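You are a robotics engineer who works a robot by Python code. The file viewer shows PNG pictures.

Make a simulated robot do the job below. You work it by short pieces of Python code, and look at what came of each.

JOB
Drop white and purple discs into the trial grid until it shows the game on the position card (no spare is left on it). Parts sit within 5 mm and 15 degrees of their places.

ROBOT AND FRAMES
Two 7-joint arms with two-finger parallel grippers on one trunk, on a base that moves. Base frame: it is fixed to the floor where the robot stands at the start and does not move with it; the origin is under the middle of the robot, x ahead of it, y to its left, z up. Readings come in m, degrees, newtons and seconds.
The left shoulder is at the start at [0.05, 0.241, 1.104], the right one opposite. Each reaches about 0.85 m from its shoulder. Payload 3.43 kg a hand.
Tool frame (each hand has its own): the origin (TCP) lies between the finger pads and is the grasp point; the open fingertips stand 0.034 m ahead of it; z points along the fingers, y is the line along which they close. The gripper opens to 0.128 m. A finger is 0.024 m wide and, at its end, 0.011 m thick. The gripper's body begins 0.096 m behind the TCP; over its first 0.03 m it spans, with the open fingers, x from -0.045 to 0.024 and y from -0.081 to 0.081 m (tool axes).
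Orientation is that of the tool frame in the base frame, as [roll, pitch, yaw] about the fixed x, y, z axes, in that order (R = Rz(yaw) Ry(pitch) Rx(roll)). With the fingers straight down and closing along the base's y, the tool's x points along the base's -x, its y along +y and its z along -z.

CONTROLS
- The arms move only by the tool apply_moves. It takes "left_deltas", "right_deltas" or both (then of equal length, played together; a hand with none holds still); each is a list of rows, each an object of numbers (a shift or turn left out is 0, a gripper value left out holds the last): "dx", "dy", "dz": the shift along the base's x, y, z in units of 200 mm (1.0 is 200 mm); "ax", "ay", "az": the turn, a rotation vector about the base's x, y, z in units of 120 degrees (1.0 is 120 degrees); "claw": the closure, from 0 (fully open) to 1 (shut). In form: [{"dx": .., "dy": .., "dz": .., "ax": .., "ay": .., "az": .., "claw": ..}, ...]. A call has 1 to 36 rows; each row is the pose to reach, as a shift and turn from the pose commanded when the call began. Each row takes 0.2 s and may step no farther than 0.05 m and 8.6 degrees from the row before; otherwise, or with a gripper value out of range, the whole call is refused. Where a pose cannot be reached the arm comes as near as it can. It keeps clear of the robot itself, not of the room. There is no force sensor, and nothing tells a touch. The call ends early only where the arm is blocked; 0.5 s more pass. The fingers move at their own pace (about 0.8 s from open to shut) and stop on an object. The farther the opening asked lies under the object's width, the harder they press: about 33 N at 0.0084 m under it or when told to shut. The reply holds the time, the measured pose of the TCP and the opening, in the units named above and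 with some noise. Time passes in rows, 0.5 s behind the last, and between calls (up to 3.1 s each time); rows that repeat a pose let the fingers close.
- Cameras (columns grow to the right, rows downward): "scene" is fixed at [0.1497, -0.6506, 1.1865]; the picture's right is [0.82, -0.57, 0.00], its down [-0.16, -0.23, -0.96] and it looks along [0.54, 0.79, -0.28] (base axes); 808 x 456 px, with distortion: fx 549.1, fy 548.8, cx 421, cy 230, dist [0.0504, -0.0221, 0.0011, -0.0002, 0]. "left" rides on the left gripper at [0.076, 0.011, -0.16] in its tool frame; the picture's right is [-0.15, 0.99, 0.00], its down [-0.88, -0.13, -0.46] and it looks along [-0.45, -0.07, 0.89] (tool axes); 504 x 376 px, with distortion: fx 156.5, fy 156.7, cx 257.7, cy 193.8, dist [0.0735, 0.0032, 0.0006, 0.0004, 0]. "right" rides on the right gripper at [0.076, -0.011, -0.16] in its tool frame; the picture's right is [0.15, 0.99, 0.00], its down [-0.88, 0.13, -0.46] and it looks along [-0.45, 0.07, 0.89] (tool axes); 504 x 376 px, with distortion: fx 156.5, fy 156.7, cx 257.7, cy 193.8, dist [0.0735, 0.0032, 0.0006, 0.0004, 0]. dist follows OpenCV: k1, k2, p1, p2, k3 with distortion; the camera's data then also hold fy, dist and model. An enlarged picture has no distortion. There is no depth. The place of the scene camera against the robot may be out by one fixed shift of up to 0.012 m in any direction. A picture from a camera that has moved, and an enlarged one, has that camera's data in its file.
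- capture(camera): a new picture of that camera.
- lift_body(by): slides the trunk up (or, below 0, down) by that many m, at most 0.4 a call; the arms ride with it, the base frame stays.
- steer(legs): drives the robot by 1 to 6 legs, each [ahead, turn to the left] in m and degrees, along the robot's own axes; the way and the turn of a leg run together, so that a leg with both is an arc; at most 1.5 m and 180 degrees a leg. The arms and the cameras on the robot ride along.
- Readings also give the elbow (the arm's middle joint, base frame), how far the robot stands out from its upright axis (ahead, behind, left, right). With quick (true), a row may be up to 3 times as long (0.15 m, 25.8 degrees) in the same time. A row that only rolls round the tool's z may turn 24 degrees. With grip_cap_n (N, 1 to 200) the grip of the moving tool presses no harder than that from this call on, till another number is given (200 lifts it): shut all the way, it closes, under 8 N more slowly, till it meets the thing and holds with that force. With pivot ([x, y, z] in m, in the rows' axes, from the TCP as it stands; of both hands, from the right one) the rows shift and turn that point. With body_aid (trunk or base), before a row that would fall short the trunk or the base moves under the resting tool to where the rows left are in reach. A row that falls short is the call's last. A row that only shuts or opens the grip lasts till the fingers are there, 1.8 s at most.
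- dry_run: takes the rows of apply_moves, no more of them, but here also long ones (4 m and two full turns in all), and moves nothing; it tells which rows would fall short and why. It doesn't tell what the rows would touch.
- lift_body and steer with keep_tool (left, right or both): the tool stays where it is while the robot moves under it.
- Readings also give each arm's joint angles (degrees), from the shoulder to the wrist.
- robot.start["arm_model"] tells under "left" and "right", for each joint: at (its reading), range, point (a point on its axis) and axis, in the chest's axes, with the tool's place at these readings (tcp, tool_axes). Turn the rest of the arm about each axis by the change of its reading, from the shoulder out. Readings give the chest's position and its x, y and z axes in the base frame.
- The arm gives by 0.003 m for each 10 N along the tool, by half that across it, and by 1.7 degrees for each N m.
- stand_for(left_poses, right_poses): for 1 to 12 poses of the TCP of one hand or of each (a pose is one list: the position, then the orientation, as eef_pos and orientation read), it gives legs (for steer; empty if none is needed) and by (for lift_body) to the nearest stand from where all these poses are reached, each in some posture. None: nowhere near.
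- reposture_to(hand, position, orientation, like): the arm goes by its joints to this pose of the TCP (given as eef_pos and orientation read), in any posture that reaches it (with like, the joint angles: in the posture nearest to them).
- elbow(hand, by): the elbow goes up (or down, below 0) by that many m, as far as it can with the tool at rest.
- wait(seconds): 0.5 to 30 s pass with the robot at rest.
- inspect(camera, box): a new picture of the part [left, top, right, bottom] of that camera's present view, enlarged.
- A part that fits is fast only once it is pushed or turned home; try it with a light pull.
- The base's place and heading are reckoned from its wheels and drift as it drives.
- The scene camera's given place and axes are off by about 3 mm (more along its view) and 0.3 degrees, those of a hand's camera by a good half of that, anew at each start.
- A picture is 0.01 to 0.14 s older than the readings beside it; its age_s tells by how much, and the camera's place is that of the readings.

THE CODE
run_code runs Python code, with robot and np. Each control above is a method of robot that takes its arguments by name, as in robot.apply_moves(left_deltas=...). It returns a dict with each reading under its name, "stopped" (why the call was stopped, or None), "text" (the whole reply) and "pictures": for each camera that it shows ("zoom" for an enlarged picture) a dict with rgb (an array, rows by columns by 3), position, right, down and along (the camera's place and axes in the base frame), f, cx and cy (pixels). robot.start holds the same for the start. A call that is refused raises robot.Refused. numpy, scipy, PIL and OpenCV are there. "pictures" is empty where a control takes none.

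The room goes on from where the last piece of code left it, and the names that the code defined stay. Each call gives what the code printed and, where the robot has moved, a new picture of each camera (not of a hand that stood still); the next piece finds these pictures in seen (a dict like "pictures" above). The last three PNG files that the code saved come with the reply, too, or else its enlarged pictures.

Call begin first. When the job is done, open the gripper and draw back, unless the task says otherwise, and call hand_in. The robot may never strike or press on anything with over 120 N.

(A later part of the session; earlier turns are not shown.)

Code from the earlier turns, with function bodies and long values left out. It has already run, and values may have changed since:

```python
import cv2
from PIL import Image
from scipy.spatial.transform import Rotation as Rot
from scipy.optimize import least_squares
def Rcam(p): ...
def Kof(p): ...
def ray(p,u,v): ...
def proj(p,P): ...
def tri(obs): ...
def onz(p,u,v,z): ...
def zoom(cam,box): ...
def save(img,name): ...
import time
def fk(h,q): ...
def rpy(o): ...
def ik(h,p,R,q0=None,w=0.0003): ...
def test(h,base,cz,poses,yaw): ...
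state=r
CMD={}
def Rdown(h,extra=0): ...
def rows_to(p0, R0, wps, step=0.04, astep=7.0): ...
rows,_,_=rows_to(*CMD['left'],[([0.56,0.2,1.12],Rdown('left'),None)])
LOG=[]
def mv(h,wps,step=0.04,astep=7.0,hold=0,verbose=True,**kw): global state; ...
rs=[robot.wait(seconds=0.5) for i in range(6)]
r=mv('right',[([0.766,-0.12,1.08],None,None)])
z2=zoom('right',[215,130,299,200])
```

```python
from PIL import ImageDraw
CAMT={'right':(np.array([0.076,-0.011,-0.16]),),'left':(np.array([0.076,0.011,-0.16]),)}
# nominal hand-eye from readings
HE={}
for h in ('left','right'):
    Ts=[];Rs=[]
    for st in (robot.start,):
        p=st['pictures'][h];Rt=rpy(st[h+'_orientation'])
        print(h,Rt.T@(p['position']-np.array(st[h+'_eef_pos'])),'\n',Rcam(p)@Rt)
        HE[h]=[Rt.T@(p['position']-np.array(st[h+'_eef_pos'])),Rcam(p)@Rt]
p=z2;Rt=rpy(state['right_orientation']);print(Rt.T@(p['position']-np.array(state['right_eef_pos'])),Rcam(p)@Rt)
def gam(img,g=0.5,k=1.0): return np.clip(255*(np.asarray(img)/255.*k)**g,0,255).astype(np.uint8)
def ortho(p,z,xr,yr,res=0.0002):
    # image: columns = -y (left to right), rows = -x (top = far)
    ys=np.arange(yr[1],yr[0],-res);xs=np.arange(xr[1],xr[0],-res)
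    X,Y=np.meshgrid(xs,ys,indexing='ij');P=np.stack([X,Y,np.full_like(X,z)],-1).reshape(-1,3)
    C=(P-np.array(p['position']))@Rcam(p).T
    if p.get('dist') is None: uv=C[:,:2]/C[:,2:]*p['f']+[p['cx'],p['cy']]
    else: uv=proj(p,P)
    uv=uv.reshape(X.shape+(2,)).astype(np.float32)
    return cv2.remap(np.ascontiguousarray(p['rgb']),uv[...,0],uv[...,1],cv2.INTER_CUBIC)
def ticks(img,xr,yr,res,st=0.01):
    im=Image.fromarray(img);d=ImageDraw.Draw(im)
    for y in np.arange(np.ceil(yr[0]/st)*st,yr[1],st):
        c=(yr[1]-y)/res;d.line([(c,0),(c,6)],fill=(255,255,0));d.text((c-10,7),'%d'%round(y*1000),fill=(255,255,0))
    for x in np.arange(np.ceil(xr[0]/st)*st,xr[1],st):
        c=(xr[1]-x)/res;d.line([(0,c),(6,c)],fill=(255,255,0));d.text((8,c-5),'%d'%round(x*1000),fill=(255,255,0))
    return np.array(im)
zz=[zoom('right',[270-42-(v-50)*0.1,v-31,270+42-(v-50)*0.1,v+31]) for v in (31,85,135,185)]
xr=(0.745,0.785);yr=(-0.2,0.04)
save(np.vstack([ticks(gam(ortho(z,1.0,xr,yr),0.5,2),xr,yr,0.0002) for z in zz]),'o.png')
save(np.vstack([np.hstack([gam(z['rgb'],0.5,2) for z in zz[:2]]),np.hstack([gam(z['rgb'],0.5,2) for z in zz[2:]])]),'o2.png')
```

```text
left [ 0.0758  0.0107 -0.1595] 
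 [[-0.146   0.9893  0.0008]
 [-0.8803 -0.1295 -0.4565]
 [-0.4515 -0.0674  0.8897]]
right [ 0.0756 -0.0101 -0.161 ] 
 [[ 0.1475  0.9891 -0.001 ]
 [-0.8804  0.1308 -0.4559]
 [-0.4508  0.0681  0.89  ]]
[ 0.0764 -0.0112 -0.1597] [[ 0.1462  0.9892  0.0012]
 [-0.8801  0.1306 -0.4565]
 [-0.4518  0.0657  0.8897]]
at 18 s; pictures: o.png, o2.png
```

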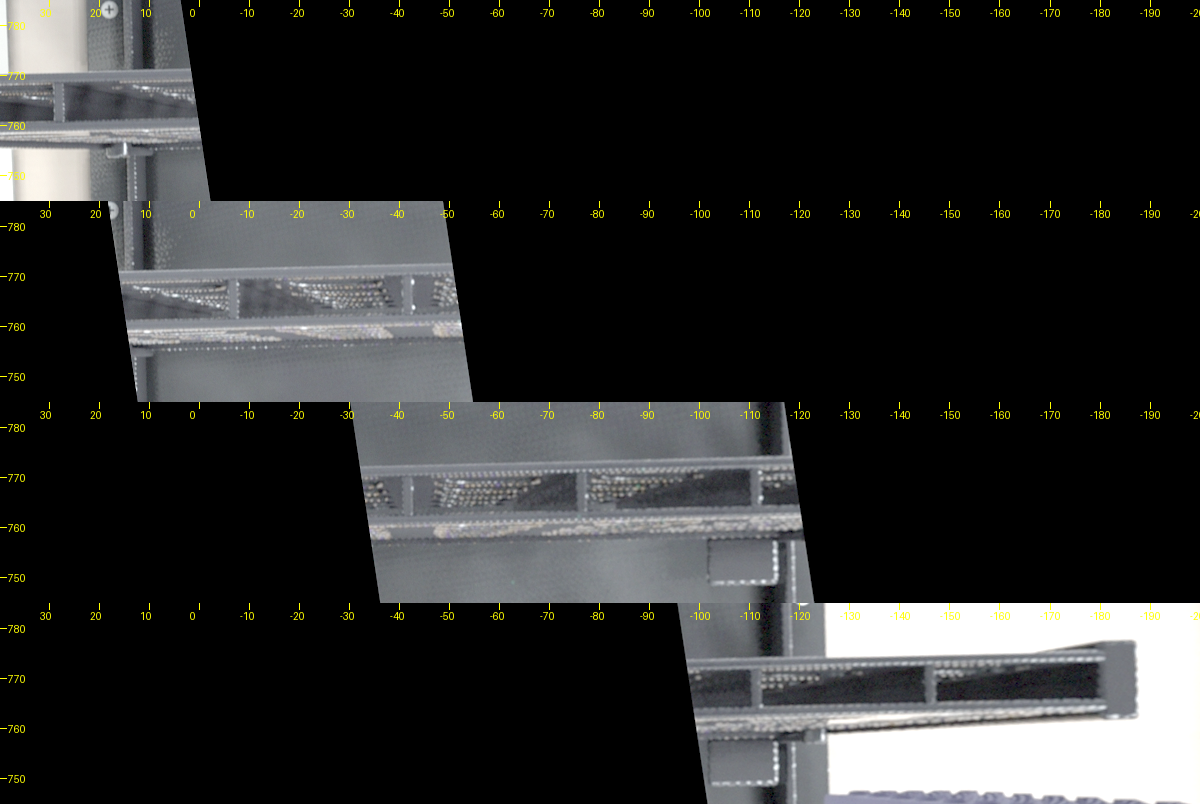

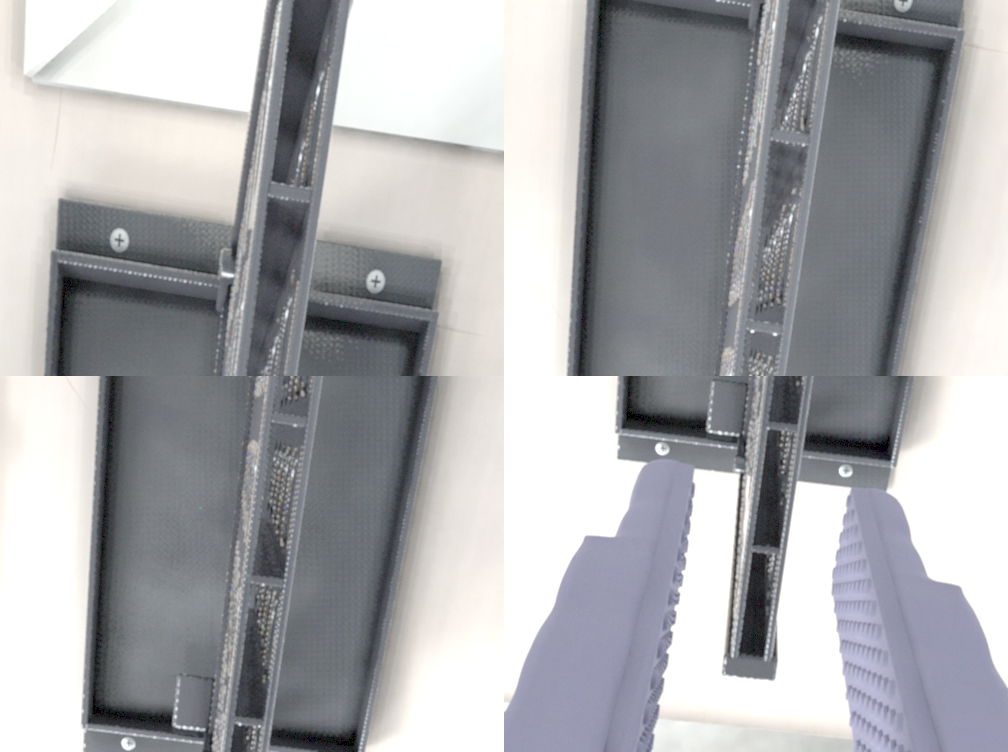

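```python
SCR={'g1':[0.7125,0.0815,0.752],'g2':[0.812,0.084,0.752],'g3':[0.7175,-0.202,0.752],'g4':[0.817,-0.200,0.752]}
def campic(h): return robot.capture(camera=h)['pictures'][h]
def zoom_at(cam,p,P,hw=42):
    u,v=proj(p,P)[0]
    C=Rcam(p)@(np.array(P)-p['position'])
    W,H=(808,456) if cam=='scene' else (504,376)
    hh=hw*H/W
    if C[2]<=0 or not(3<u<W-3 and 3<v<H-3): return None
    u=np.clip(u,hw,W-hw);v=np.clip(v,hh,H-hh)
    return zoom(cam,[round(u-hw),round(v-hh),round(u+hw),round(v+hh)])
def crop(z,P,s=24):
    u,v=proj(z,P)[0];u=int(round(u));v=int(round(v))
    im=np.pad(z['rgb'],((s+200,s+200),(s+200,s+200),(0,0)))
    return im[v+200:v+200+2*s,u+200:u+200+2*s],(u-s,v-s)
def Rz(a): return rpy([0,0,a])
CAL={'left':[],'right':[]}
def calib_view(h,names):
    p=campic(h);d={'cmd':CMD[h],'p':{k:v for k,v in p.items()},'z':{}}
    for n in names:
        z=zoom_at(h,p,SCR[n])
        if z is not None: d['z'][n]=z
    CAL[h].append(d)
    pc,Rc=CMD[h]
    print('  cam in cmd tool',np.round(Rc.T@(p['position']-pc)*1000,2),np.round(np.degrees(Rot.from_matrix(HE[h][1].T@Rcam(p)@Rc).as_rotvec()),2))
SCR.update({'p1':[0.5278,-0.1599,0.768],'p2':[0.5823,-0.1582,0.768],'p3':[0.5246,0.0302,0.768],'p4':[0.5787,0.0316,0.768],'w1':[0.5221,0.1097,0.768],'w2':[0.5759,0.111,0.768],'w3':[0.5159,0.2995,0.768],'w4':[0.571,0.301,0.768]})
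nm=['g1','g2','g3','g4','p1','p2','p3','p4']
t=time.time()
calib_view('right',nm);print(time.time()-t)
for P,R in [([0.766,-0.2,1.08],Rdown('right')),([0.70,-0.12,1.08],Rdown('right',35)),([0.70,-0.12,1.08],Rdown('right',-35)),([0.62,-0.12,1.0],Rdown('right'))]:
    mv('right',[(P,R,None)],hold=2);calib_view('right',nm)
def sheet(h,nm):
    return np.vstack([np.hstack([cv2.resize(crop(d['z'][n],SCR[n])[0],None,fx=2,fy=2,interpolation=cv2.INTER_CUBIC) if n in d['z'] else np.zeros((96,96,3),np.uint8) for n in nm]) for d in CAL[h]])
save(sheet('right',nm),'o.png')
```

```text
cam in cmd tool [  75.2  -11.3 -159.9] [-0.22  0.06  0.03]
10.226093530654907
right cmd [ 0.766 -0.2    1.08 ] err mm [-1.1 -2.4 -1.2] deg [-0.  -0.   0.1] w 0.0316 chest [0.2327, -0.0595, 1.1829] stopped None
  cam in cmd tool [  74.2  -12.6 -157.8] [-0.1   0.02 -0.01]
right cmd [ 0.7  -0.12  1.08] err mm [-2.3 -2.4  1. ] deg [-0.14  0.02  0.3 ] w 0.0316 chest [0.2328, -0.0595, 1.1833] stopped None
  cam in cmd tool [  75.76  -14.22 -160.1 ] [0.05 0.06 0.11]
right cmd [ 0.7  -0.12  1.08] err mm [ 0.  -0.1 -0.4] deg [ 0.14  0.02 -0.2 ] w 0.0316 chest [0.2332, -0.0598, 1.1841] stopped None
  cam in cmd tool [  77.5   -11.54 -159.1 ] [-0.12 -0.18 -0.32]
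right cmd [ 0.62 -0.12  1.  ] err mm [ 0.8 -0.2 -0.6] deg [ 0.2 -0.1 -0.1] w 0.0316 chest [0.2329, -0.0593, 1.1835] stopped None
  cam in cmd tool [  75.1  -10.4 -158.5] [ 0.1  -0.21 -0.16]
at 24 s; pictures: scene, right, o.png
```

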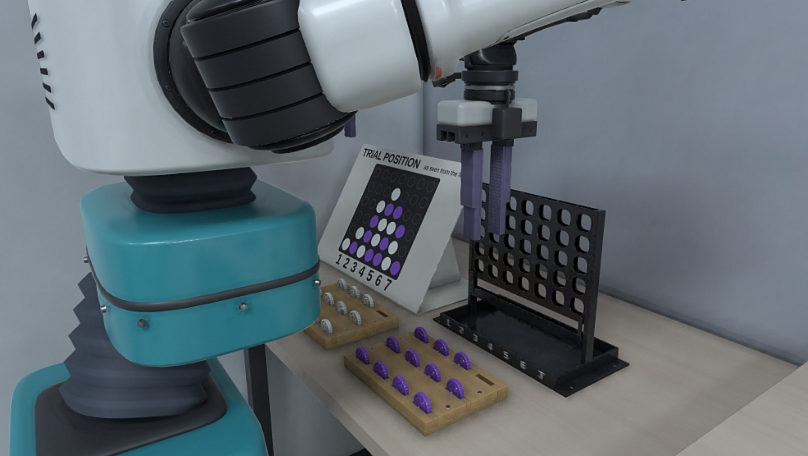

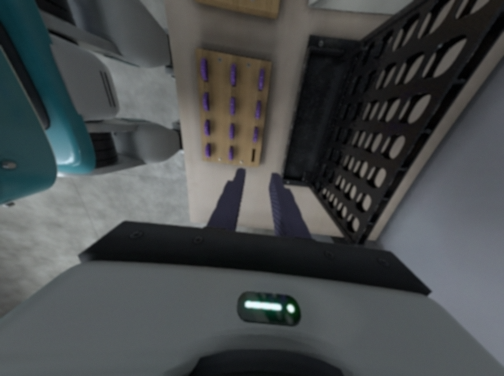

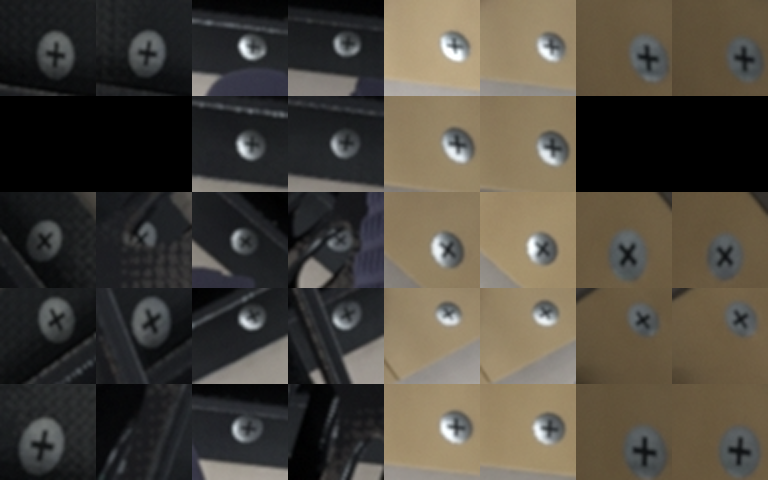

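```python
nm=['g1','g2','g3','g4','p1','p2','p3','p4','w1','w2']
Rr=Rdown('right')
for P,R in [([0.60,-0.10,0.96],rpy([18,0,0])@Rr),([0.60,-0.10,0.96],rpy([-18,0,0])@Rr),([0.62,-0.08,0.96],rpy([0,-15,0])@Rr),([0.58,-0.08,0.96],rpy([0,12,0])@Rr),([0.55,-0.12,0.87],Rr),([0.55,-0.02,0.87],Rr),([0.58,-0.06,0.9],Rz(40)@Rr),([0.58,-0.06,0.9],Rz(-40)@Rr),([0.60,-0.03,1.08],Rr),([0.766,-0.02,1.07],Rr)]:
    mv('right',[(P,R,None)],hold=2);calib_view('right',nm)
save(sheet('right',nm)[480:],'o.png')
```

```text
right cmd [ 0.6  -0.1   0.96] err mm [ 0.2  0.5 -2.1] deg [-0.1  0.  -0.1] w 0.0316 chest [0.2329, -0.0592, 1.1835] stopped None
  cam in cmd tool [  76.59  -10.7  -158.07] [-0.12  0.14 -0.24]
right cmd [ 0.6  -0.1   0.96] err mm [-1.2 -1.8 -0.9] deg [ 0.3  -0.1  -0.17] w 0.0316 chest [0.2326, -0.06, 1.1826] stopped None
  cam in cmd tool [  75.7   -10.4  -157.61] [-0.04 -0.2  -0.16]
right cmd [ 0.62 -0.08  0.96] err mm [-0.5 -1.4 -0.7] deg [ 0.  -0.4  0.2] w 0.0316 chest [0.234, -0.0601, 1.1838] stopped None
  cam in cmd tool [  75.8   -11.86 -158.57] [ 0.26 -0.02 -0.04]
right cmd [ 0.58 -0.08  0.96] err mm [-0.1 -1.7  0.8] deg [ 0.1 -0.2  0.1] w 0.0316 chest [0.2338, -0.0601, 1.1838] stopped None
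  cam in cmd tool [  74.5    -9.91 -160.14] [-0.01 -0.11 -0.02]
right cmd [ 0.55 -0.12  0.87] err mm [ 1.2  0.6 -1.6] deg [-0.1 -0.   0.2] w 0.0316 chest [0.2325, -0.0609, 1.1821] stopped None
  cam in cmd tool [  76.5  -10.9 -157.9] [ 0.01 -0.04  0.04]
right cmd [ 0.55 -0.02  0.87] err mm [-0.2  1.4 -2. ] deg [-0.1  0.1  0.2] w 0.0316 chest [0.2325, -0.0613, 1.1821] stopped None
  cam in cmd tool [  77.6  -10.7 -156.9] [-0.14  0.12  0.1 ]
right cmd [ 0.58 -0.06  0.9 ] err mm [-1.6 -0.4 -0.8] deg [ 0.22  0.05 -0.2 ] w 0.0316 chest [0.2337, -0.0587, 1.1876] stopped None
  cam in cmd tool [  76.93  -11.56 -157.9 ] [ 0.15 -0.22 -0.22]
right cmd [ 0.58 -0.06  0.9 ] err mm [ 0.8 -1.2  0.6] deg [ 0.08 -0.06 -0.3 ] w 0.0316 chest [0.2326, -0.0595, 1.1823] stopped None
  cam in cmd tool [  77.94  -11.35 -159.2 ] [ 0.02 -0.01 -0.3 ]
right cmd [ 0.6  -0.03  1.08] err mm [-0.1  0.6  0.7] deg [-0.1  0.2  0.2] w 0.0316 chest [0.2314, -0.0597, 1.1845] stopped None
  cam in cmd tool [  77.3   -8.4 -160.1] [-0.28  0.03  0.15]
right cmd [ 0.766 -0.02   1.07 ] err mm [-1.5 -1.8 -2.4] deg [-0.   0.1  0.1] w 0.0316 chest [0.2311, -0.06, 1.1845] stopped None
  cam in cmd tool [  74.9  -10.9 -156.9] [-0.25  0.06  0.02]
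at 40 s; pictures: scene, right, o.png
```

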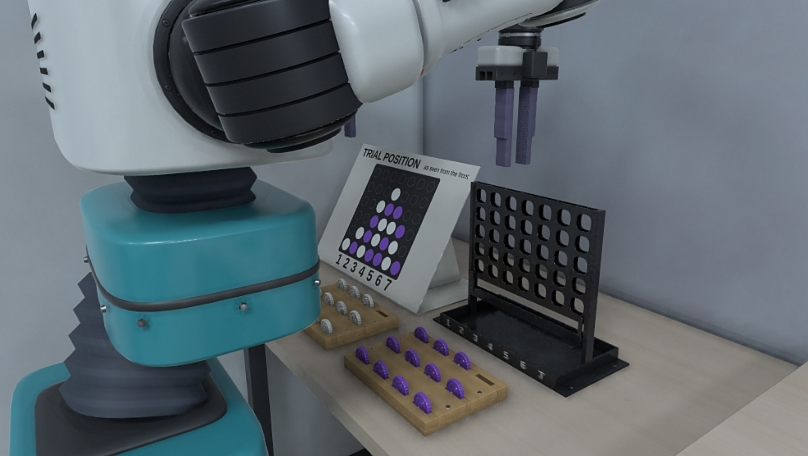

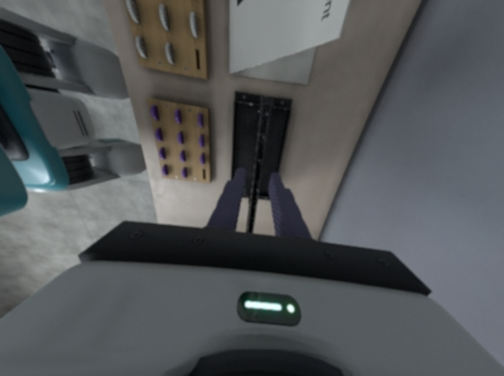

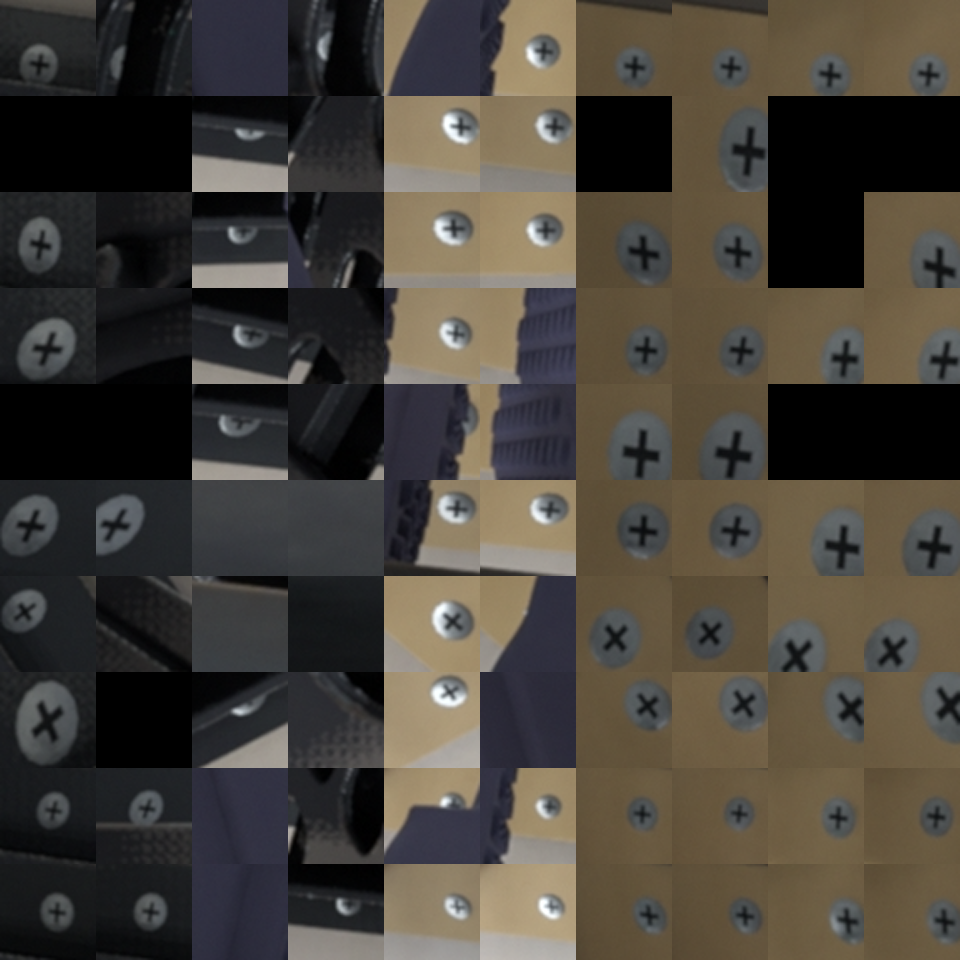

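```python
def cross_tpl(res=0.0001,R=0.0027):
    n=int(R/res);g=np.arange(-n,n+1)*res;X,Y=np.meshgrid(g,g,indexing='ij')
    t=1.0-(((abs(X)<0.00042)&(abs(Y)<0.0020))|((abs(Y)<0.00042)&(abs(X)<0.0020)))
    t=cv2.GaussianBlur(t.astype(np.float32),(0,0),3)
    m=(X**2+Y**2<R**2).astype(np.float32)
    return t,m,n
TPL=cross_tpl()
def find_screw(z,P,w=0.009,res=0.0001):
    xr=(P[0]-w,P[0]+w);yr=(P[1]-w,P[1]+w)
    o=ortho(z,P[2],xr,yr,res);g=o[...,2].astype(np.float32)
    t,m,n=TPL
    s=cv2.matchTemplate(g,t,cv2.TM_CCOEFF_NORMED,mask=m);s=np.nan_to_num(s,nan=0,posinf=0,neginf=0)
    i,j=np.unravel_index(np.argmax(s),s.shape)
    Q=np.array([xr[1]-(i+n)*res,yr[1]-(j+n)*res,P[2]])
    return proj(z,Q)[0],s[i,j],o[i:i+2*n+1,j:j+2*n+1],Q
def detect(h,thr=0.7):
    obs=[];rowsI=[]
    for k,d in enumerate(CAL[h]):
        row=[]
        for n in SCR:
            if n in d['z']:
                uv,s,pt,Q=find_screw(d['z'][n],SCR[n])
                im=Image.fromarray(np.pad(pt,((0,12),(0,2),(0,0))));ImageDraw.Draw(im).text((2,55),'%.2f'%s,fill=(0,255,0) if s>thr else (255,0,0));row.append(np.array(im))
                if s>thr:
                    z=d['z'][n];obs.append((k,n,(uv[0]-z['cx'])/z['f'],(uv[1]-z['cy'])/z['f']))
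            else: row.append(np.zeros((67,57,3),np.uint8))
        rowsI.append(np.hstack(row))
    return obs,np.vstack(rowsI)
OBS={}
OBS['right'],im=detect('right');save(im,'o.png');print(len(OBS['right']))
```

```text
58
at 40 s; pictures: o.png
```

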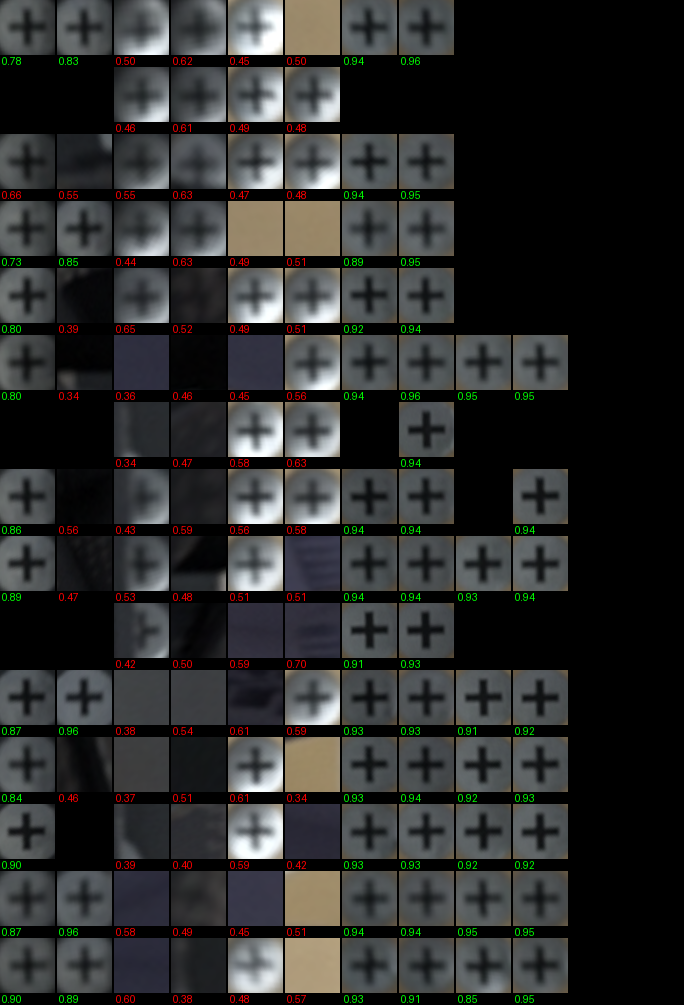

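```python
def bp(g): return cv2.GaussianBlur(g,(0,0),1.5)-cv2.GaussianBlur(g,(0,0),6)
def find_screw(z,P,w=0.009,res=0.0001):
    xr=(P[0]-w,P[0]+w);yr=(P[1]-w,P[1]+w)
    o=ortho(z,P[2],xr,yr,res);g=bp(np.log(o[...,2].astype(np.float32)+10))
    n=20;gg=np.arange(-50,51)*res;X,Y=np.meshgrid(gg,gg,indexing='ij')
    t=1.0-(((abs(X)<0.00042)&(abs(Y)<0.0020))|((abs(Y)<0.00042)&(abs(X)<0.0020)))
    t=bp(cv2.GaussianBlur(t.astype(np.float32),(0,0),3))[50-n:51+n,50-n:51+n]
    m=((X**2+Y**2)<0.002**2).astype(np.float32)[50-n:51+n,50-n:51+n]
    t=(t-(t*m).sum()/m.sum())*m;t/=np.linalg.norm(t)
    num=cv2.matchTemplate(g,t,cv2.TM_CCORR);s1=cv2.matchTemplate(g,m,cv2.TM_CCORR);s2=cv2.matchTemplate(g*g,m,cv2.TM_CCORR)
    s=num/np.sqrt(np.maximum(s2-s1**2/m.sum(),0)+m.sum()*0.012**2)
    i,j=np.unravel_index(np.argmax(s),s.shape)
    Q=np.array([xr[1]-(i+n)*res,yr[1]-(j+n)*res,P[2]])
    op=np.pad(o,((7,7),(7,7),(0,0)))
    return proj(z,Q)[0],s[i,j],op[i:i+55,j:j+55],Q
OBS['right'],im=detect('right',0.72);save(im,'o.png');print(len(OBS['right']))
def bundle(h,obs,sp=0.0008,sr=np.radians(0.15),src='cmd',fix=None):
    names=sorted({o[1] for o in obs});nv=len(CAL[h])
    t0,R0=HE0[h]
    def tool(k):
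        if src=='cmd': return CAL[h][k]['cmd']
        p=CAL[h][k]['p'];Rt=Rcam(p).T@R0;return p['position']-Rt@t0,Rt
    T=[tool(k) for k in range(nv)]
    X0=np.array([SCR[n] for n in names])
    def un(x): return x[:3],x[3:6],x[6:6+6*nv].reshape(nv,6),X0+x[6+6*nv:].reshape(-1,3)
    def f(x):
        dt,dr,dv,X=un(x);res=[]
        Rc=Rot.from_rotvec(dr).as_matrix()@R0;Rv=Rot.from_rotvec(dv[:,3:]).as_matrix()
        for k,n,a,b in obs:
            Rt=Rv[k]@T[k][1];c=T[k][0]+dv[k,:3]+Rt@(t0+dt)
            C=Rc@Rt.T@(X[names.index(n)]-c)
            res+=[(C[0]/C[2]-a)/0.0005,(C[1]/C[2]-b)/0.0005]
        return np.r_[res,dv[:,:3].ravel()/sp,dv[:,3:].ravel()/sr,dt/0.002,dr/np.radians(0.25)]
    s=least_squares(f,np.zeros(6+6*nv+3*len(names)),loss='soft_l1',f_scale=2,x_scale=1e-3)
    dt,dr,dv,X=un(s.x)
    cov=np.linalg.inv(s.jac.T@s.jac)
    print(src,'dt',dt*1000,'+-',np.sqrt(np.diag(cov))[:3]*1000,'dr',np.degrees(dr),'+-',np.degrees(np.sqrt(np.diag(cov))[3:6]),'rms',np.std(s.fun[:2*len(obs)]),'max',np.abs(s.fun[:2*len(obs)]).max())
    print(' pose sd',dv[:,:3].std(0)*1000,np.degrees(dv[:,3:].std(0)))
    return t0+dt,Rot.from_rotvec(dr).as_matrix()@R0,dict(zip(names,X)),dv
def orth(M): U,S,Vt=np.linalg.svd(np.array(M,float));return U@Vt
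HE0={'right':(np.array([0.076,-0.011,-0.16]),orth([[0.1467,0.9892,0],[-0.8803,0.1305,-0.456],[-0.4511,0.0669,0.89]])),
     'left':(np.array([0.076,0.011,-0.16]),orth([[-0.1467,0.9892,0],[-0.8803,-0.1305,-0.456],[-0.4511,-0.0669,0.89]]))}
B1=bundle('right',OBS['right'],src='cmd');B2=bundle('right',OBS['right'],src='read')
for n in B1[2]: print(n,B1[2][n],B2[2][n])
print(np.c_[B1[3][:,:3]*1000,np.degrees(B1[3][:,3:])].round(2))
```

```text
93
cmd dt [ 0.3678 -0.2352  1.5363] +- [0.7896 0.8296 1.4111] dr [ 0.1448 -0.002   0.2536] +- [0.1058 0.1163 0.1357] rms 0.25074369743654074 max 0.9083157522645491
 pose sd [0.507  0.5695 0.7509] [0.1012 0.1018 0.153 ]
read dt [-0.8999  1.0584  1.2454] +- [0.7952 0.7994 1.3617] dr [ 0.1024  0.0215 -0.0019] +- [0.1018 0.1122 0.126 ] rms 0.18141192291447827 max 0.48258694660058277
 pose sd [0.3642 0.4043 0.5157] [0.0515 0.0379 0.0334]
g1 [0.7123 0.0816 0.7457] [0.7147 0.0808 0.7445]
g2 [0.8123 0.0845 0.7454] [0.8148 0.0832 0.7444]
g3 [ 0.7206 -0.2032  0.7461] [ 0.7218 -0.2044  0.7442]
g4 [ 0.8206 -0.2004  0.7455] [ 0.8218 -0.2019  0.7445]
p1 [ 0.5308 -0.161   0.7627] [ 0.5319 -0.1613  0.7607]
p2 [ 0.5858 -0.1594  0.7624] [ 0.587  -0.16    0.7606]
p3 [0.5253 0.0286 0.7624] [0.5273 0.0286 0.7607]
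p4 [0.5803 0.0302 0.7622] [0.5823 0.03   0.7606]
w1 [0.523  0.1085 0.7622] [0.5254 0.1086 0.7606]
w2 [0.5779 0.1101 0.7621] [0.5804 0.1099 0.7606]
[[-0.32 -0.35  0.73 -0.05  0.12  0.11]
 [-0.24 -0.61 -0.41 -0.12  0.03  0.09]
 [-0.58 -0.61  0.41 -0.07  0.01  0.18]
 [-0.11  0.42  0.25  0.07  0.01 -0.26]
 [ 0.89  0.24  0.5   0.14 -0.14 -0.11]
 [ 0.2   0.74 -0.79 -0.05  0.13 -0.13]
 [ 0.2  -0.15 -0.08 -0.02 -0.04 -0.08]
 [ 0.46 -0.11 -0.11  0.05 -0.23  0.1 ]
 [ 0.62 -0.79  0.47  0.01 -0.08  0.08]
 [ 0.35 -0.27 -0.54 -0.07 -0.04  0.07]
 [-0.38  0.71 -1.35 -0.13  0.13  0.15]
 [-0.23  1.3   0.35  0.27  0.08 -0.16]
 [ 0.18  0.16  0.49 -0.03 -0.06 -0.29]
 [ 0.07  0.06  1.14 -0.03  0.08  0.18]
 [-1.24 -0.5  -1.62 -0.06  0.1   0.11]]
at 40 s; pictures: o.png
```

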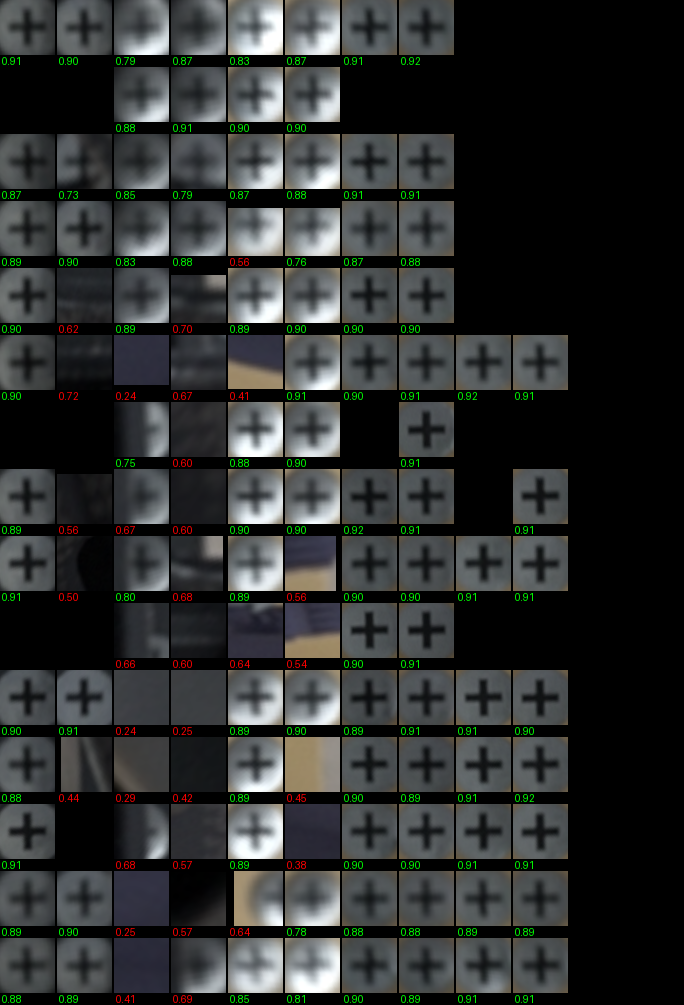

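```python
zzB=[zoom('right',[270-42-(v-50)*0.1,v-31,270+42-(v-50)*0.1,v+31]) for v in (60,110,160,205)]
PARK={'right':[0.60,-0.30,1.08],'left':[0.60,0.20,1.08]}
mv('right',[(PARK['right'],None,None)])
for n in B2[2]: SCR[n]=list(B2[2][n])
SCR['w3']=[0.5200,0.2985,0.7606];SCR['w4']=[0.575,0.3,0.7606]
nm=['g1','g2','g3','g4','p1','p2','p3','p4','w1','w2','w3','w4']
Rl=Rdown('left')
for P,R in [([0.60,0.17,1.08],Rl),([0.766,0.05,1.07],Rl),([0.766,-0.06,1.07],Rl),([0.70,0.03,1.08],Rz(35)@Rl),([0.70,0.03,1.08],Rz(-35)@Rl),([0.60,0.08,1.08],Rl),([0.58,0.10,0.96],rpy([-18,0,0])@Rl)]:
    r=mv('left',[(P,R,None)],hold=2);calib_view('left',nm);print('  ',r['stands out'])
```

```text
right cmd [ 0.6  -0.3   1.08] err mm [-1.2  0.5 -0.2] deg [ 0.2 -0.2  0.2] w 0.0316 chest [0.2314, -0.0596, 1.1844] stopped None
left cmd [0.6  0.17 1.08] err mm [ 0.6 -1.5  0.1] deg [-0.1 -0.  -0. ] w 0.0317 chest [0.2326, -0.0594, 1.1859] stopped None
  cam in cmd tool [  77.5    8.6 -160.6] [ 0.02 -0.09  0.03]
   [0.433, 0.28, 0.549, 0.554]
left cmd [0.766 0.05  1.07 ] err mm [ 0.4  0.6 -0.4] deg [-0.1  0.1 -0. ] w 0.0317 chest [0.2321, -0.0596, 1.1838] stopped None
  cam in cmd tool [  73.4   11.7 -158.6] [ 0.08 -0.22  0.01]
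   [0.598, 0.28, 0.399, 0.553]
left cmd [ 0.766 -0.06   1.07 ] err mm [-0.1  1.1 -0.2] deg [ 0. -0.  0.] w 0.0317 chest [0.2324, -0.0601, 1.1837] stopped None
  cam in cmd tool [  74.3   13.  -159.8] [ 0.02 -0.06  0.03]
   [0.598, 0.28, 0.301, 0.554]
left cmd [0.7  0.03 1.08] err mm [0.6 2.1 0.4] deg [-0.06  0.08  0.2 ] w 0.0317 chest [0.2332, -0.0587, 1.185] stopped None
  cam in cmd tool [  73.46    8.59 -159.  ] [ 0.06 -0.    0.21]
   [0.535, 0.28, 0.41, 0.554]
left cmd [0.7  0.03 1.08] err mm [1.5 1.2 1.3] deg [-0.12 -0.16 -0.3 ] w 0.0317 chest [0.2334, -0.06, 1.184] stopped None
  cam in cmd tool [  74.58   12.72 -160.6 ] [-0.08  0.02 -0.14]
   [0.535, 0.28, 0.416, 0.554]
left cmd [0.6  0.08 1.08] err mm [0.8 2.  3.2] deg [ 0.2  0.2 -0.1] w 0.0317 chest [0.2332, -0.0599, 1.1837] stopped None
  cam in cmd tool [  75.2   11.4 -163.1] [ 0.14  0.16 -0.08]
   [0.433, 0.28, 0.485, 0.554]
left cmd [0.58 0.1  0.96] err mm [-0.7  2.   0.2] deg [ 0.1   0.29 -0.09] w 0.0317 chest [0.2333, -0.0603, 1.1836] stopped None
  cam in cmd tool [  74.24   11.7  -160.2 ] [ 0.36 -0.02 -0.02]
   [0.433, 0.28, 0.564, 0.554]
at 54 s; pictures: scene, right, left, 297_zoom.png, 298_zoom.png, 299_zoom.png
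```

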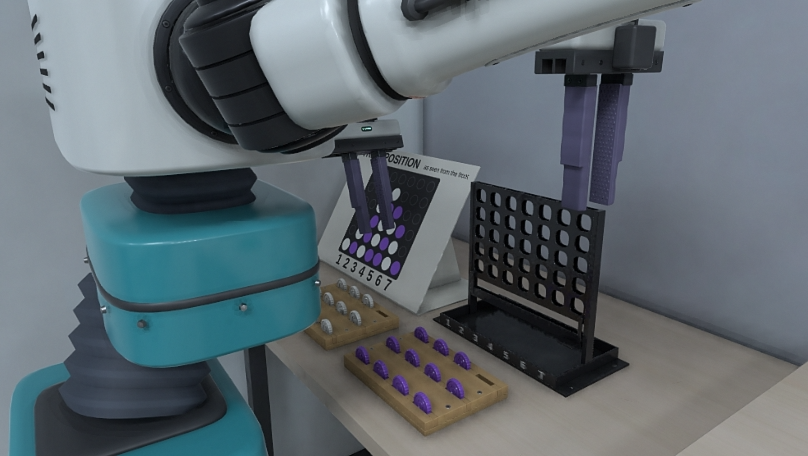

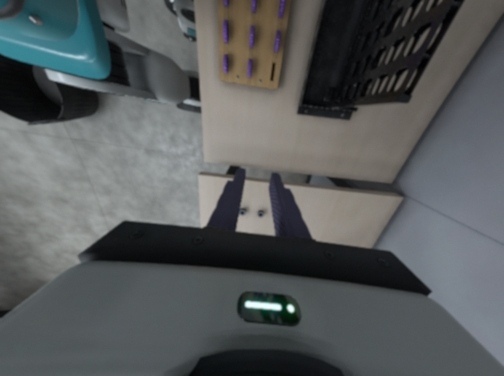

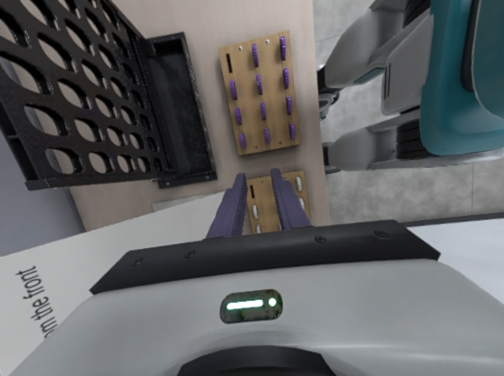

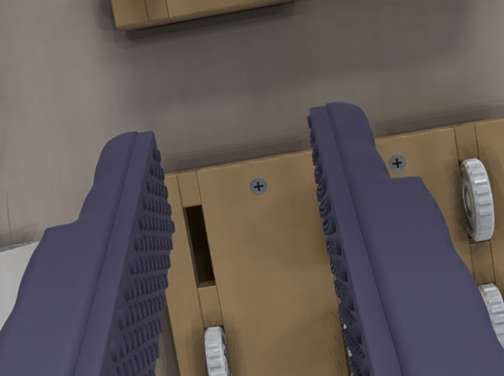

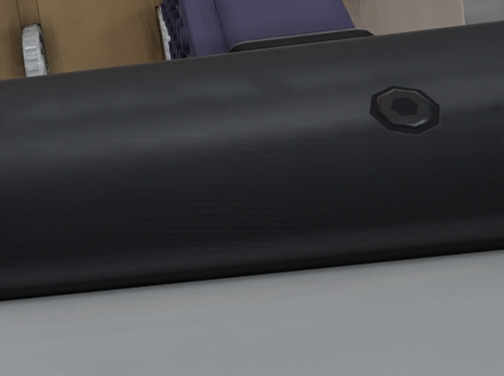

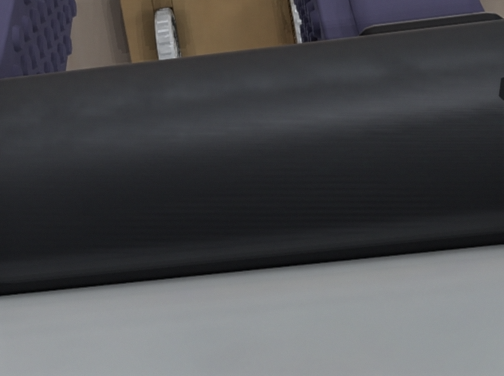

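```python
for P,R in [([0.58,0.10,0.96],rpy([18,0,0])@Rl),([0.60,0.10,0.96],rpy([0,-12,0])@Rl),([0.56,0.10,0.96],rpy([0,10,0])@Rl),([0.55,0.14,0.87],Rl),([0.55,0.24,0.87],Rl),([0.56,0.15,0.9],Rz(35)@Rl),([0.56,0.15,0.9],Rz(-35)@Rl),([0.56,0.2,0.95],Rl)]:
    r=mv('left',[(P,R,None)],hold=2);calib_view('left',nm);print('  ',r['stands out'])
OBS['left'],im=detect('left',0.78);save(im,'o.png');print(len(OBS['left']))
```

```text
left cmd [0.58 0.1  0.96] err mm [0.7 1.6 0.4] deg [-0.1 -0.   0.3] w 0.0317 chest [0.2333, -0.0598, 1.1842] stopped None
  cam in cmd tool [  72.66    9.6  -160.51] [ 0.15 -0.1   0.14]
   [0.433, 0.28, 0.426, 0.553]
left cmd [0.6  0.1  0.96] err mm [0.4 0.2 1.4] deg [-0.1  0.1 -0.1] w 0.0317 chest [0.2333, -0.0601, 1.1843] stopped None
  cam in cmd tool [  74.7    10.47 -161.4 ] [ 0.11  0.01 -0.15]
   [0.433, 0.28, 0.508, 0.554]
left cmd [0.56 0.1  0.96] err mm [0.8 0.  0.5] deg [ 0.2 -0.1 -0.2] w 0.0317 chest [0.2326, -0.0601, 1.1826] stopped None
  cam in cmd tool [  76.4    10.63 -160.49] [-0.02  0.17  0.07]
   [0.433, 0.28, 0.5, 0.554]
left cmd [0.55 0.14 0.87] err mm [0.6 0.  1.2] deg [ 0.1  0.2 -0.1] w 0.0317 chest [0.2326, -0.0595, 1.182] stopped None
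  cam in cmd tool [  75.7    9.9 -159.4] [ 0.25 -0.1  -0.24]
   [0.433, 0.28, 0.535, 0.554]
left cmd [0.55 0.24 0.87] err mm [-0.4 -1.6  1.1] deg [0.2 0.  0.3] w 0.0317 chest [0.2323, -0.0599, 1.1874] stopped None
  cam in cmd tool [  76.2   10.4 -160.8] [0.03 0.13 0.32]
   [0.433, 0.28, 0.601, 0.554]
left cmd [0.56 0.15 0.9 ] err mm [-0.4 -0.1  1.2] deg [ 0.12 -0.16  0.3 ] w 0.0317 chest [0.2329, -0.0595, 1.1832] stopped None
  cam in cmd tool [  76.06   11.5  -160.3 ] [-0.16  0.    0.26]
   [0.433, 0.28, 0.552, 0.553]
left cmd [0.56 0.15 0.9 ] err mm [1.4 1.4 0. ] deg [ 0.22 -0.03 -0.3 ] w 0.0317 chest [0.233, -0.0597, 1.1837] stopped None
  cam in cmd tool [  74.64   11.58 -160.8 ] [ 0.12  0.09 -0.29]
   [0.433, 0.28, 0.551, 0.554]
left cmd [0.56 0.2  0.95] err mm [0.5 0.3 0.7] deg [-0.1  0.2  0.1] w 0.0317 chest [0.2331, -0.0604, 1.1865] stopped None
  cam in cmd tool [  74.2   10.9 -160.7] [ 0.19 -0.15  0.03]
   [0.433, 0.28, 0.585, 0.554]
116
at 66 s; pictures: scene, left, o.png
```

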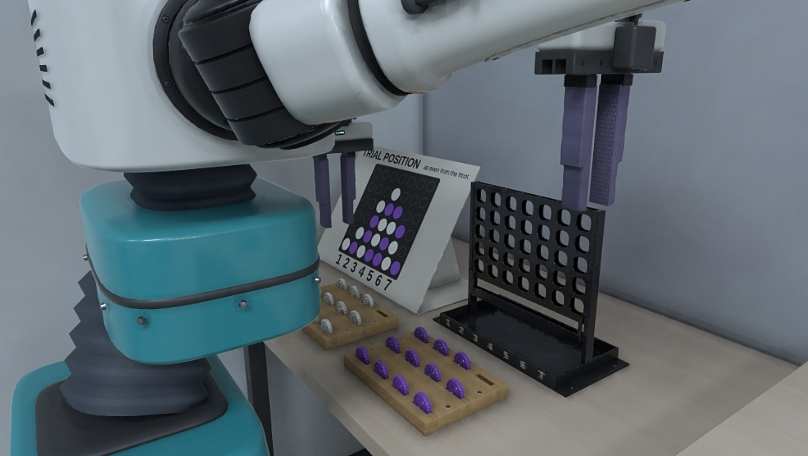

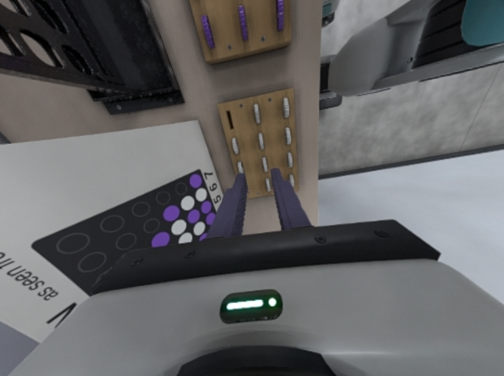

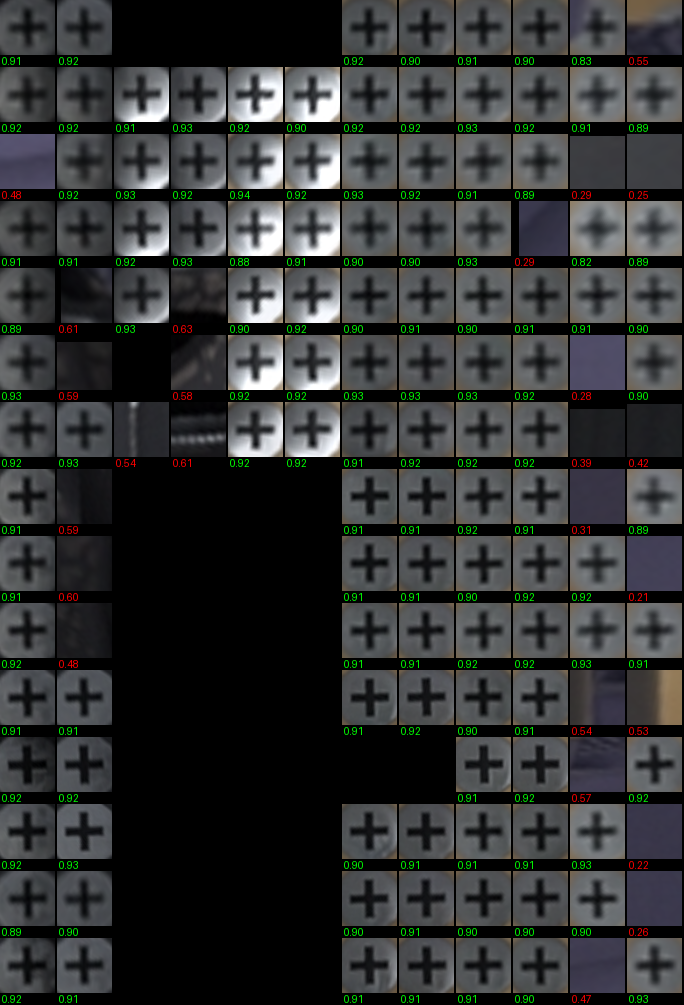

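```python
OBS['right'],_=detect('right',0.8)
def bundle2(sp=0.0006,sr=np.radians(0.05)):
    hs=['left','right'];names=list(SCR);views=[(h,k) for h in hs for k in range(len(CAL[h]))];nv=len(views)
    T=[]
    for h,k in views:
        t0,R0=HE0[h];p=CAL[h][k]['p'];Rt=Rcam(p).T@R0;T.append((p['position']-Rt@t0,Rt))
    Tp=np.array([t[0] for t in T]);TR=np.array([t[1] for t in T]);hi=np.array([hs.index(h) for h,k in views])
    ob=[(views.index((h,k)),names.index(n),a,b) for h in hs for k,n,a,b in OBS[h]]
    vi=np.array([o[0] for o in ob]);ni=np.array([o[1] for o in ob]);ab=np.array([o[2:] for o in ob])
    X0=np.array([SCR[n] for n in names])
    def un(x):
        he=x[:12].reshape(2,6);dv=x[12:12+6*nv].reshape(nv,6);X=X0+x[12+6*nv:].reshape(-1,3)
        t=np.array([HE0[h][0]+he[i,:3] for i,h in enumerate(hs)]);R=np.array([Rot.from_rotvec(he[i,3:]).as_matrix()@HE0[h][1] for i,h in enumerate(hs)])
        Rt=Rot.from_rotvec(dv[:,3:]).as_matrix()@TR
        c=Tp+dv[:,:3]+np.einsum('vij,vj->vi',Rt,t[hi]);Rc=R[hi]@Rt.transpose(0,2,1)
        return he,dv,X,t,R,c,Rc
    def f(x):
        he,dv,X,t,R,c,Rc=un(x)
        C=np.einsum('oij,oj->oi',Rc[vi],X[ni]-c[vi])
        return np.r_[((C[:,:2]/C[:,2:]-ab)/0.0002).ravel(),dv[:,:3].ravel()/sp,dv[:,3:].ravel()/sr,he[:,:3].ravel()/0.002,he[:,3:].ravel()/np.radians(0.25)]
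    s=least_squares(f,np.zeros(12+6*nv+3*len(names)),loss='soft_l1',f_scale=3,x_scale=1e-3)
    he,dv,X,t,R,c,Rc=un(s.x);sd=np.sqrt(np.diag(np.linalg.inv(s.jac.T@s.jac)))
    for i,h in enumerate(hs):
        print(h,'dt',he[i,:3]*1000,'+-',sd[6*i:6*i+3]*1000,'dr',np.degrees(he[i,3:]),'+-',np.degrees(sd[6*i+3:6*i+6]))
        HE[h]=(t[i],R[i])
    print('rms',np.std(s.fun[:2*len(ob)]),np.abs(s.fun[:2*len(ob)]).max(),'pose sd',dv[:,:3].std(0)*1000,np.degrees(dv[:,3:].std(0)))
    for j,(h,k) in enumerate(views): CAL[h][k]['fit']=(c[j],Rc[j])
    for n,x in zip(names,X): SCR[n]=list(x);print(n,x)
bundle2()
def setpose(z,c,Rc):
    z=dict(z);z['position']=np.array(c);z['right'],z['down'],z['along']=Rc;return z
for h in ('left','right'):
    D=[]
    for d in CAL[h]:
        c,Rc=d['fit'];Rt=Rc.T@HE[h][1];p=c-Rt@HE[h][0];D.append(np.r_[(p-d['cmd'][0])*1000,np.degrees(Rot.from_matrix(Rt@d['cmd'][1].T).as_rotvec())])
    print(h,np.mean(D,0),np.std(D,0))
xr=(0.75,0.785);yr=(-0.195,0.08)
def merge(zs_,z,xr,yr,res=0.0002):
    out=None
    for p in zs_:
        o=ortho(p,z,xr,yr,res)
        if out is None: out=o
        else:
            m=cv2.erode((o.sum(2)>0).astype(np.uint8),np.ones((7,7)))>0;out[m]=o[m]
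    return out
A_=[setpose(z,*CAL['right'][0]['fit']) for z in zz];B_=[setpose(z,*CAL['right'][14]['fit']) for z in zzB]
save(np.vstack([ticks(gam(merge(S,z,xr,yr),0.5,2),xr,yr,0.0002) for z in (0.995,0.990) for S in (A_,B_)]),'o.png')
```

```text
left dt [-0.5737 -1.8873  1.122 ] +- [0.4015 0.4065 0.7519] dr [-0.0909  0.0262 -0.2188] +- [0.0372 0.0398 0.0543]
right dt [-1.0097  0.5079  0.8387] +- [0.4013 0.4106 0.7516] dr [0.0843 0.0357 0.0138] +- [0.0376 0.0431 0.052 ]
rms 0.459476749525062 1.4379777195127132 pose sd [0.5481 0.5534 0.6044] [0.0344 0.0268 0.0462]
g1 [0.7139 0.0807 0.7453]
g2 [0.8139 0.0832 0.7452]
g3 [ 0.7209 -0.204   0.7455]
g4 [ 0.8208 -0.2016  0.7455]
p1 [ 0.5314 -0.1611  0.7617]
p2 [ 0.5863 -0.1598  0.7615]
p3 [0.5267 0.0286 0.7616]
p4 [0.5816 0.0299 0.7615]
w1 [0.5247 0.1085 0.7614]
w2 [0.5796 0.1098 0.7614]
w3 [0.52   0.2984 0.7613]
w4 [0.5749 0.2997 0.7613]
left [0.0783 1.1871 0.4353 0.0188 0.0276 0.0416] [0.7108 1.1046 0.775  0.1164 0.1287 0.1641]
right [-0.0228  0.0678 -1.4542  0.0544 -0.0027 -0.0186] [0.8348 1.0472 0.8919 0.1268 0.1439 0.1629]
at 66 s; pictures: o.png
```

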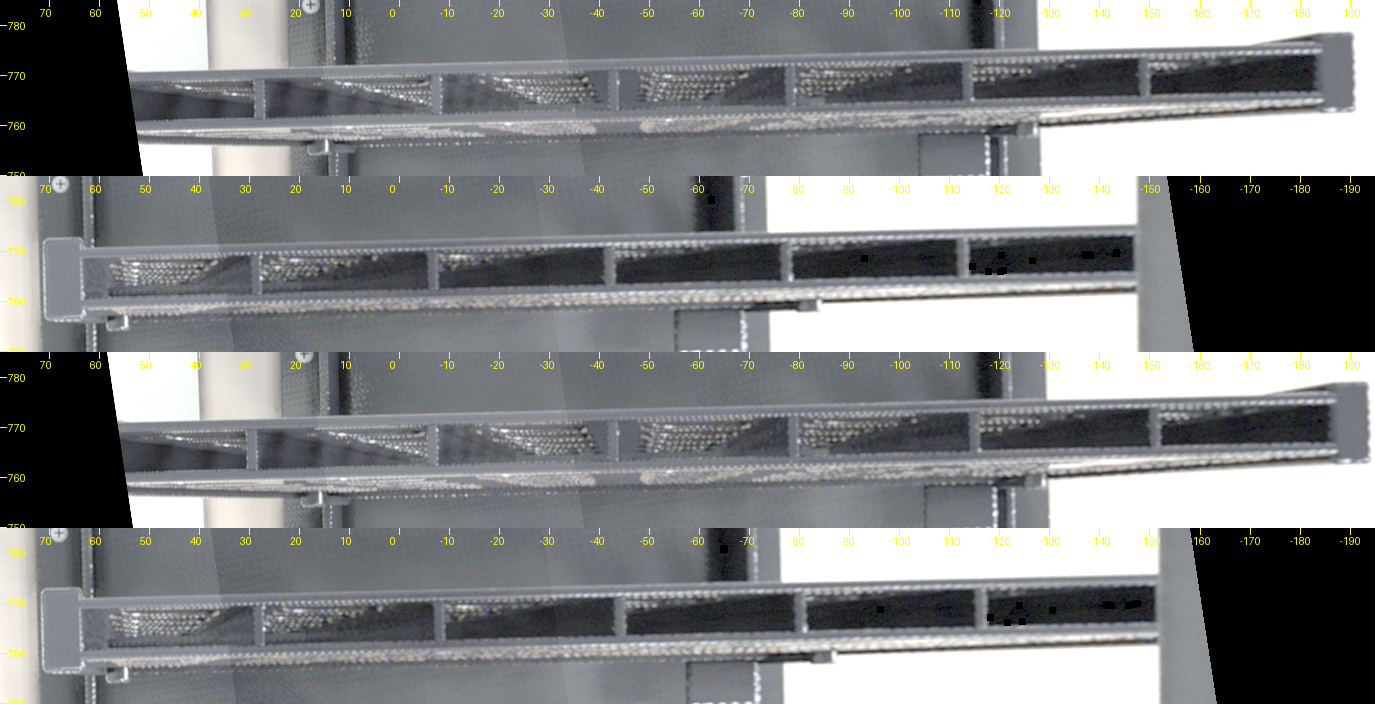

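```python
GC=np.array([0.7675,-0.0604,0.9932]);GYAW=np.degrees(np.arctan(0.0244));PITCH=0.03565
def colpos(c): return GC+Rz(GYAW)@np.array([0,(4-c)*PITCH,0])
def rackframe(k):
    P=np.array([SCR[k+str(i)] for i in (1,2,3,4)]);c=P.mean(0);d=(P[2]+P[3]-P[0]-P[1]);return c,np.degrees(np.arctan2(-d[0],d[1]))
RACK={k:rackframe(k) for k in 'pw'};print(RACK)
def discpos(k,i,j,z=0.767):
    c,a=RACK[k];p=c+Rz(a)@np.array([(i-1)*0.055,(j-1.5)*0.05,0]);p[2]=z;return p
SP=campic('scene')
ob=[]
for n in ['p1','p2','p3','p4','w1','w2','g3','g4']:
    z=zoom_at('scene',SP,SCR[n],67);ob.append((n,z))
tiles=[]
for n,z in ob:
    c,o=crop(z,SCR[n],60);tiles.append(cv2.resize(c,None,fx=2,fy=2,interpolation=cv2.INTER_CUBIC));print(n,o,z['f'])
save(np.vstack([np.hstack(tiles[:4]),np.hstack(tiles[4:])]),'o.png')
def cyl(c,R,r,t,n=48):
    a=np.linspace(0,2*np.pi,n+1)
    return [c+(R@np.array([np.full_like(a,s*t/2),r*np.cos(a),r*np.sin(a)])).T for s in (-1,1)]
def overlay(z,curves,s=2,g=1.0,col=(0,255,0)):
    im=cv2.resize(gam(z['rgb'],g),None,fx=s,fy=s,interpolation=cv2.INTER_CUBIC)
    for cv in curves:
        uv=(proj(z,cv)+0.5)*s-0.5
        cv2.polylines(im,[np.round(uv*16).astype(np.int32)],False,col,1,cv2.LINE_AA,4)
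    return im
p=setpose(CAL['left'][-1]['p'],*CAL['left'][-1]['fit'])
z=setpose(zoom_at('left',p,discpos('w',1,0.5),42),*CAL['left'][-1]['fit'])
save(overlay(z,[cv for i in range(3) for j in range(4) for cv in cyl(discpos('w',i,j),Rz(RACK['w'][1]),0.016,0.007)]),'o2.png')
z=setpose(zoom_at('left',p,discpos('p',1,3),42),*CAL['left'][-1]['fit'])
save(overlay(z,[cv for i in range(3) for j in range(4) for cv in cyl(discpos('p',i,j),Rz(RACK['p'][1]),0.016,0.007)]),'o3.png')
```

```text
{'p': (array([ 0.5565, -0.0656,  0.7615]), np.float64(1.419451017314908)), 'w': (array([0.5498, 0.2041, 0.7614]), np.float64(1.4179372121318885))}
p1 (342, 169) 3328.0
p2 (346, 171) 3325.7
p3 (346, 169) 3321.9
p4 (347, 167) 3311.3
w1 (341, 169) 3325.9
w2 (342, 168) 3300.5
g3 (344, 169) 3346.5
g4 (345, 169) 3297.0
at 66 s; pictures: o.png, o2.png, o3.png
```

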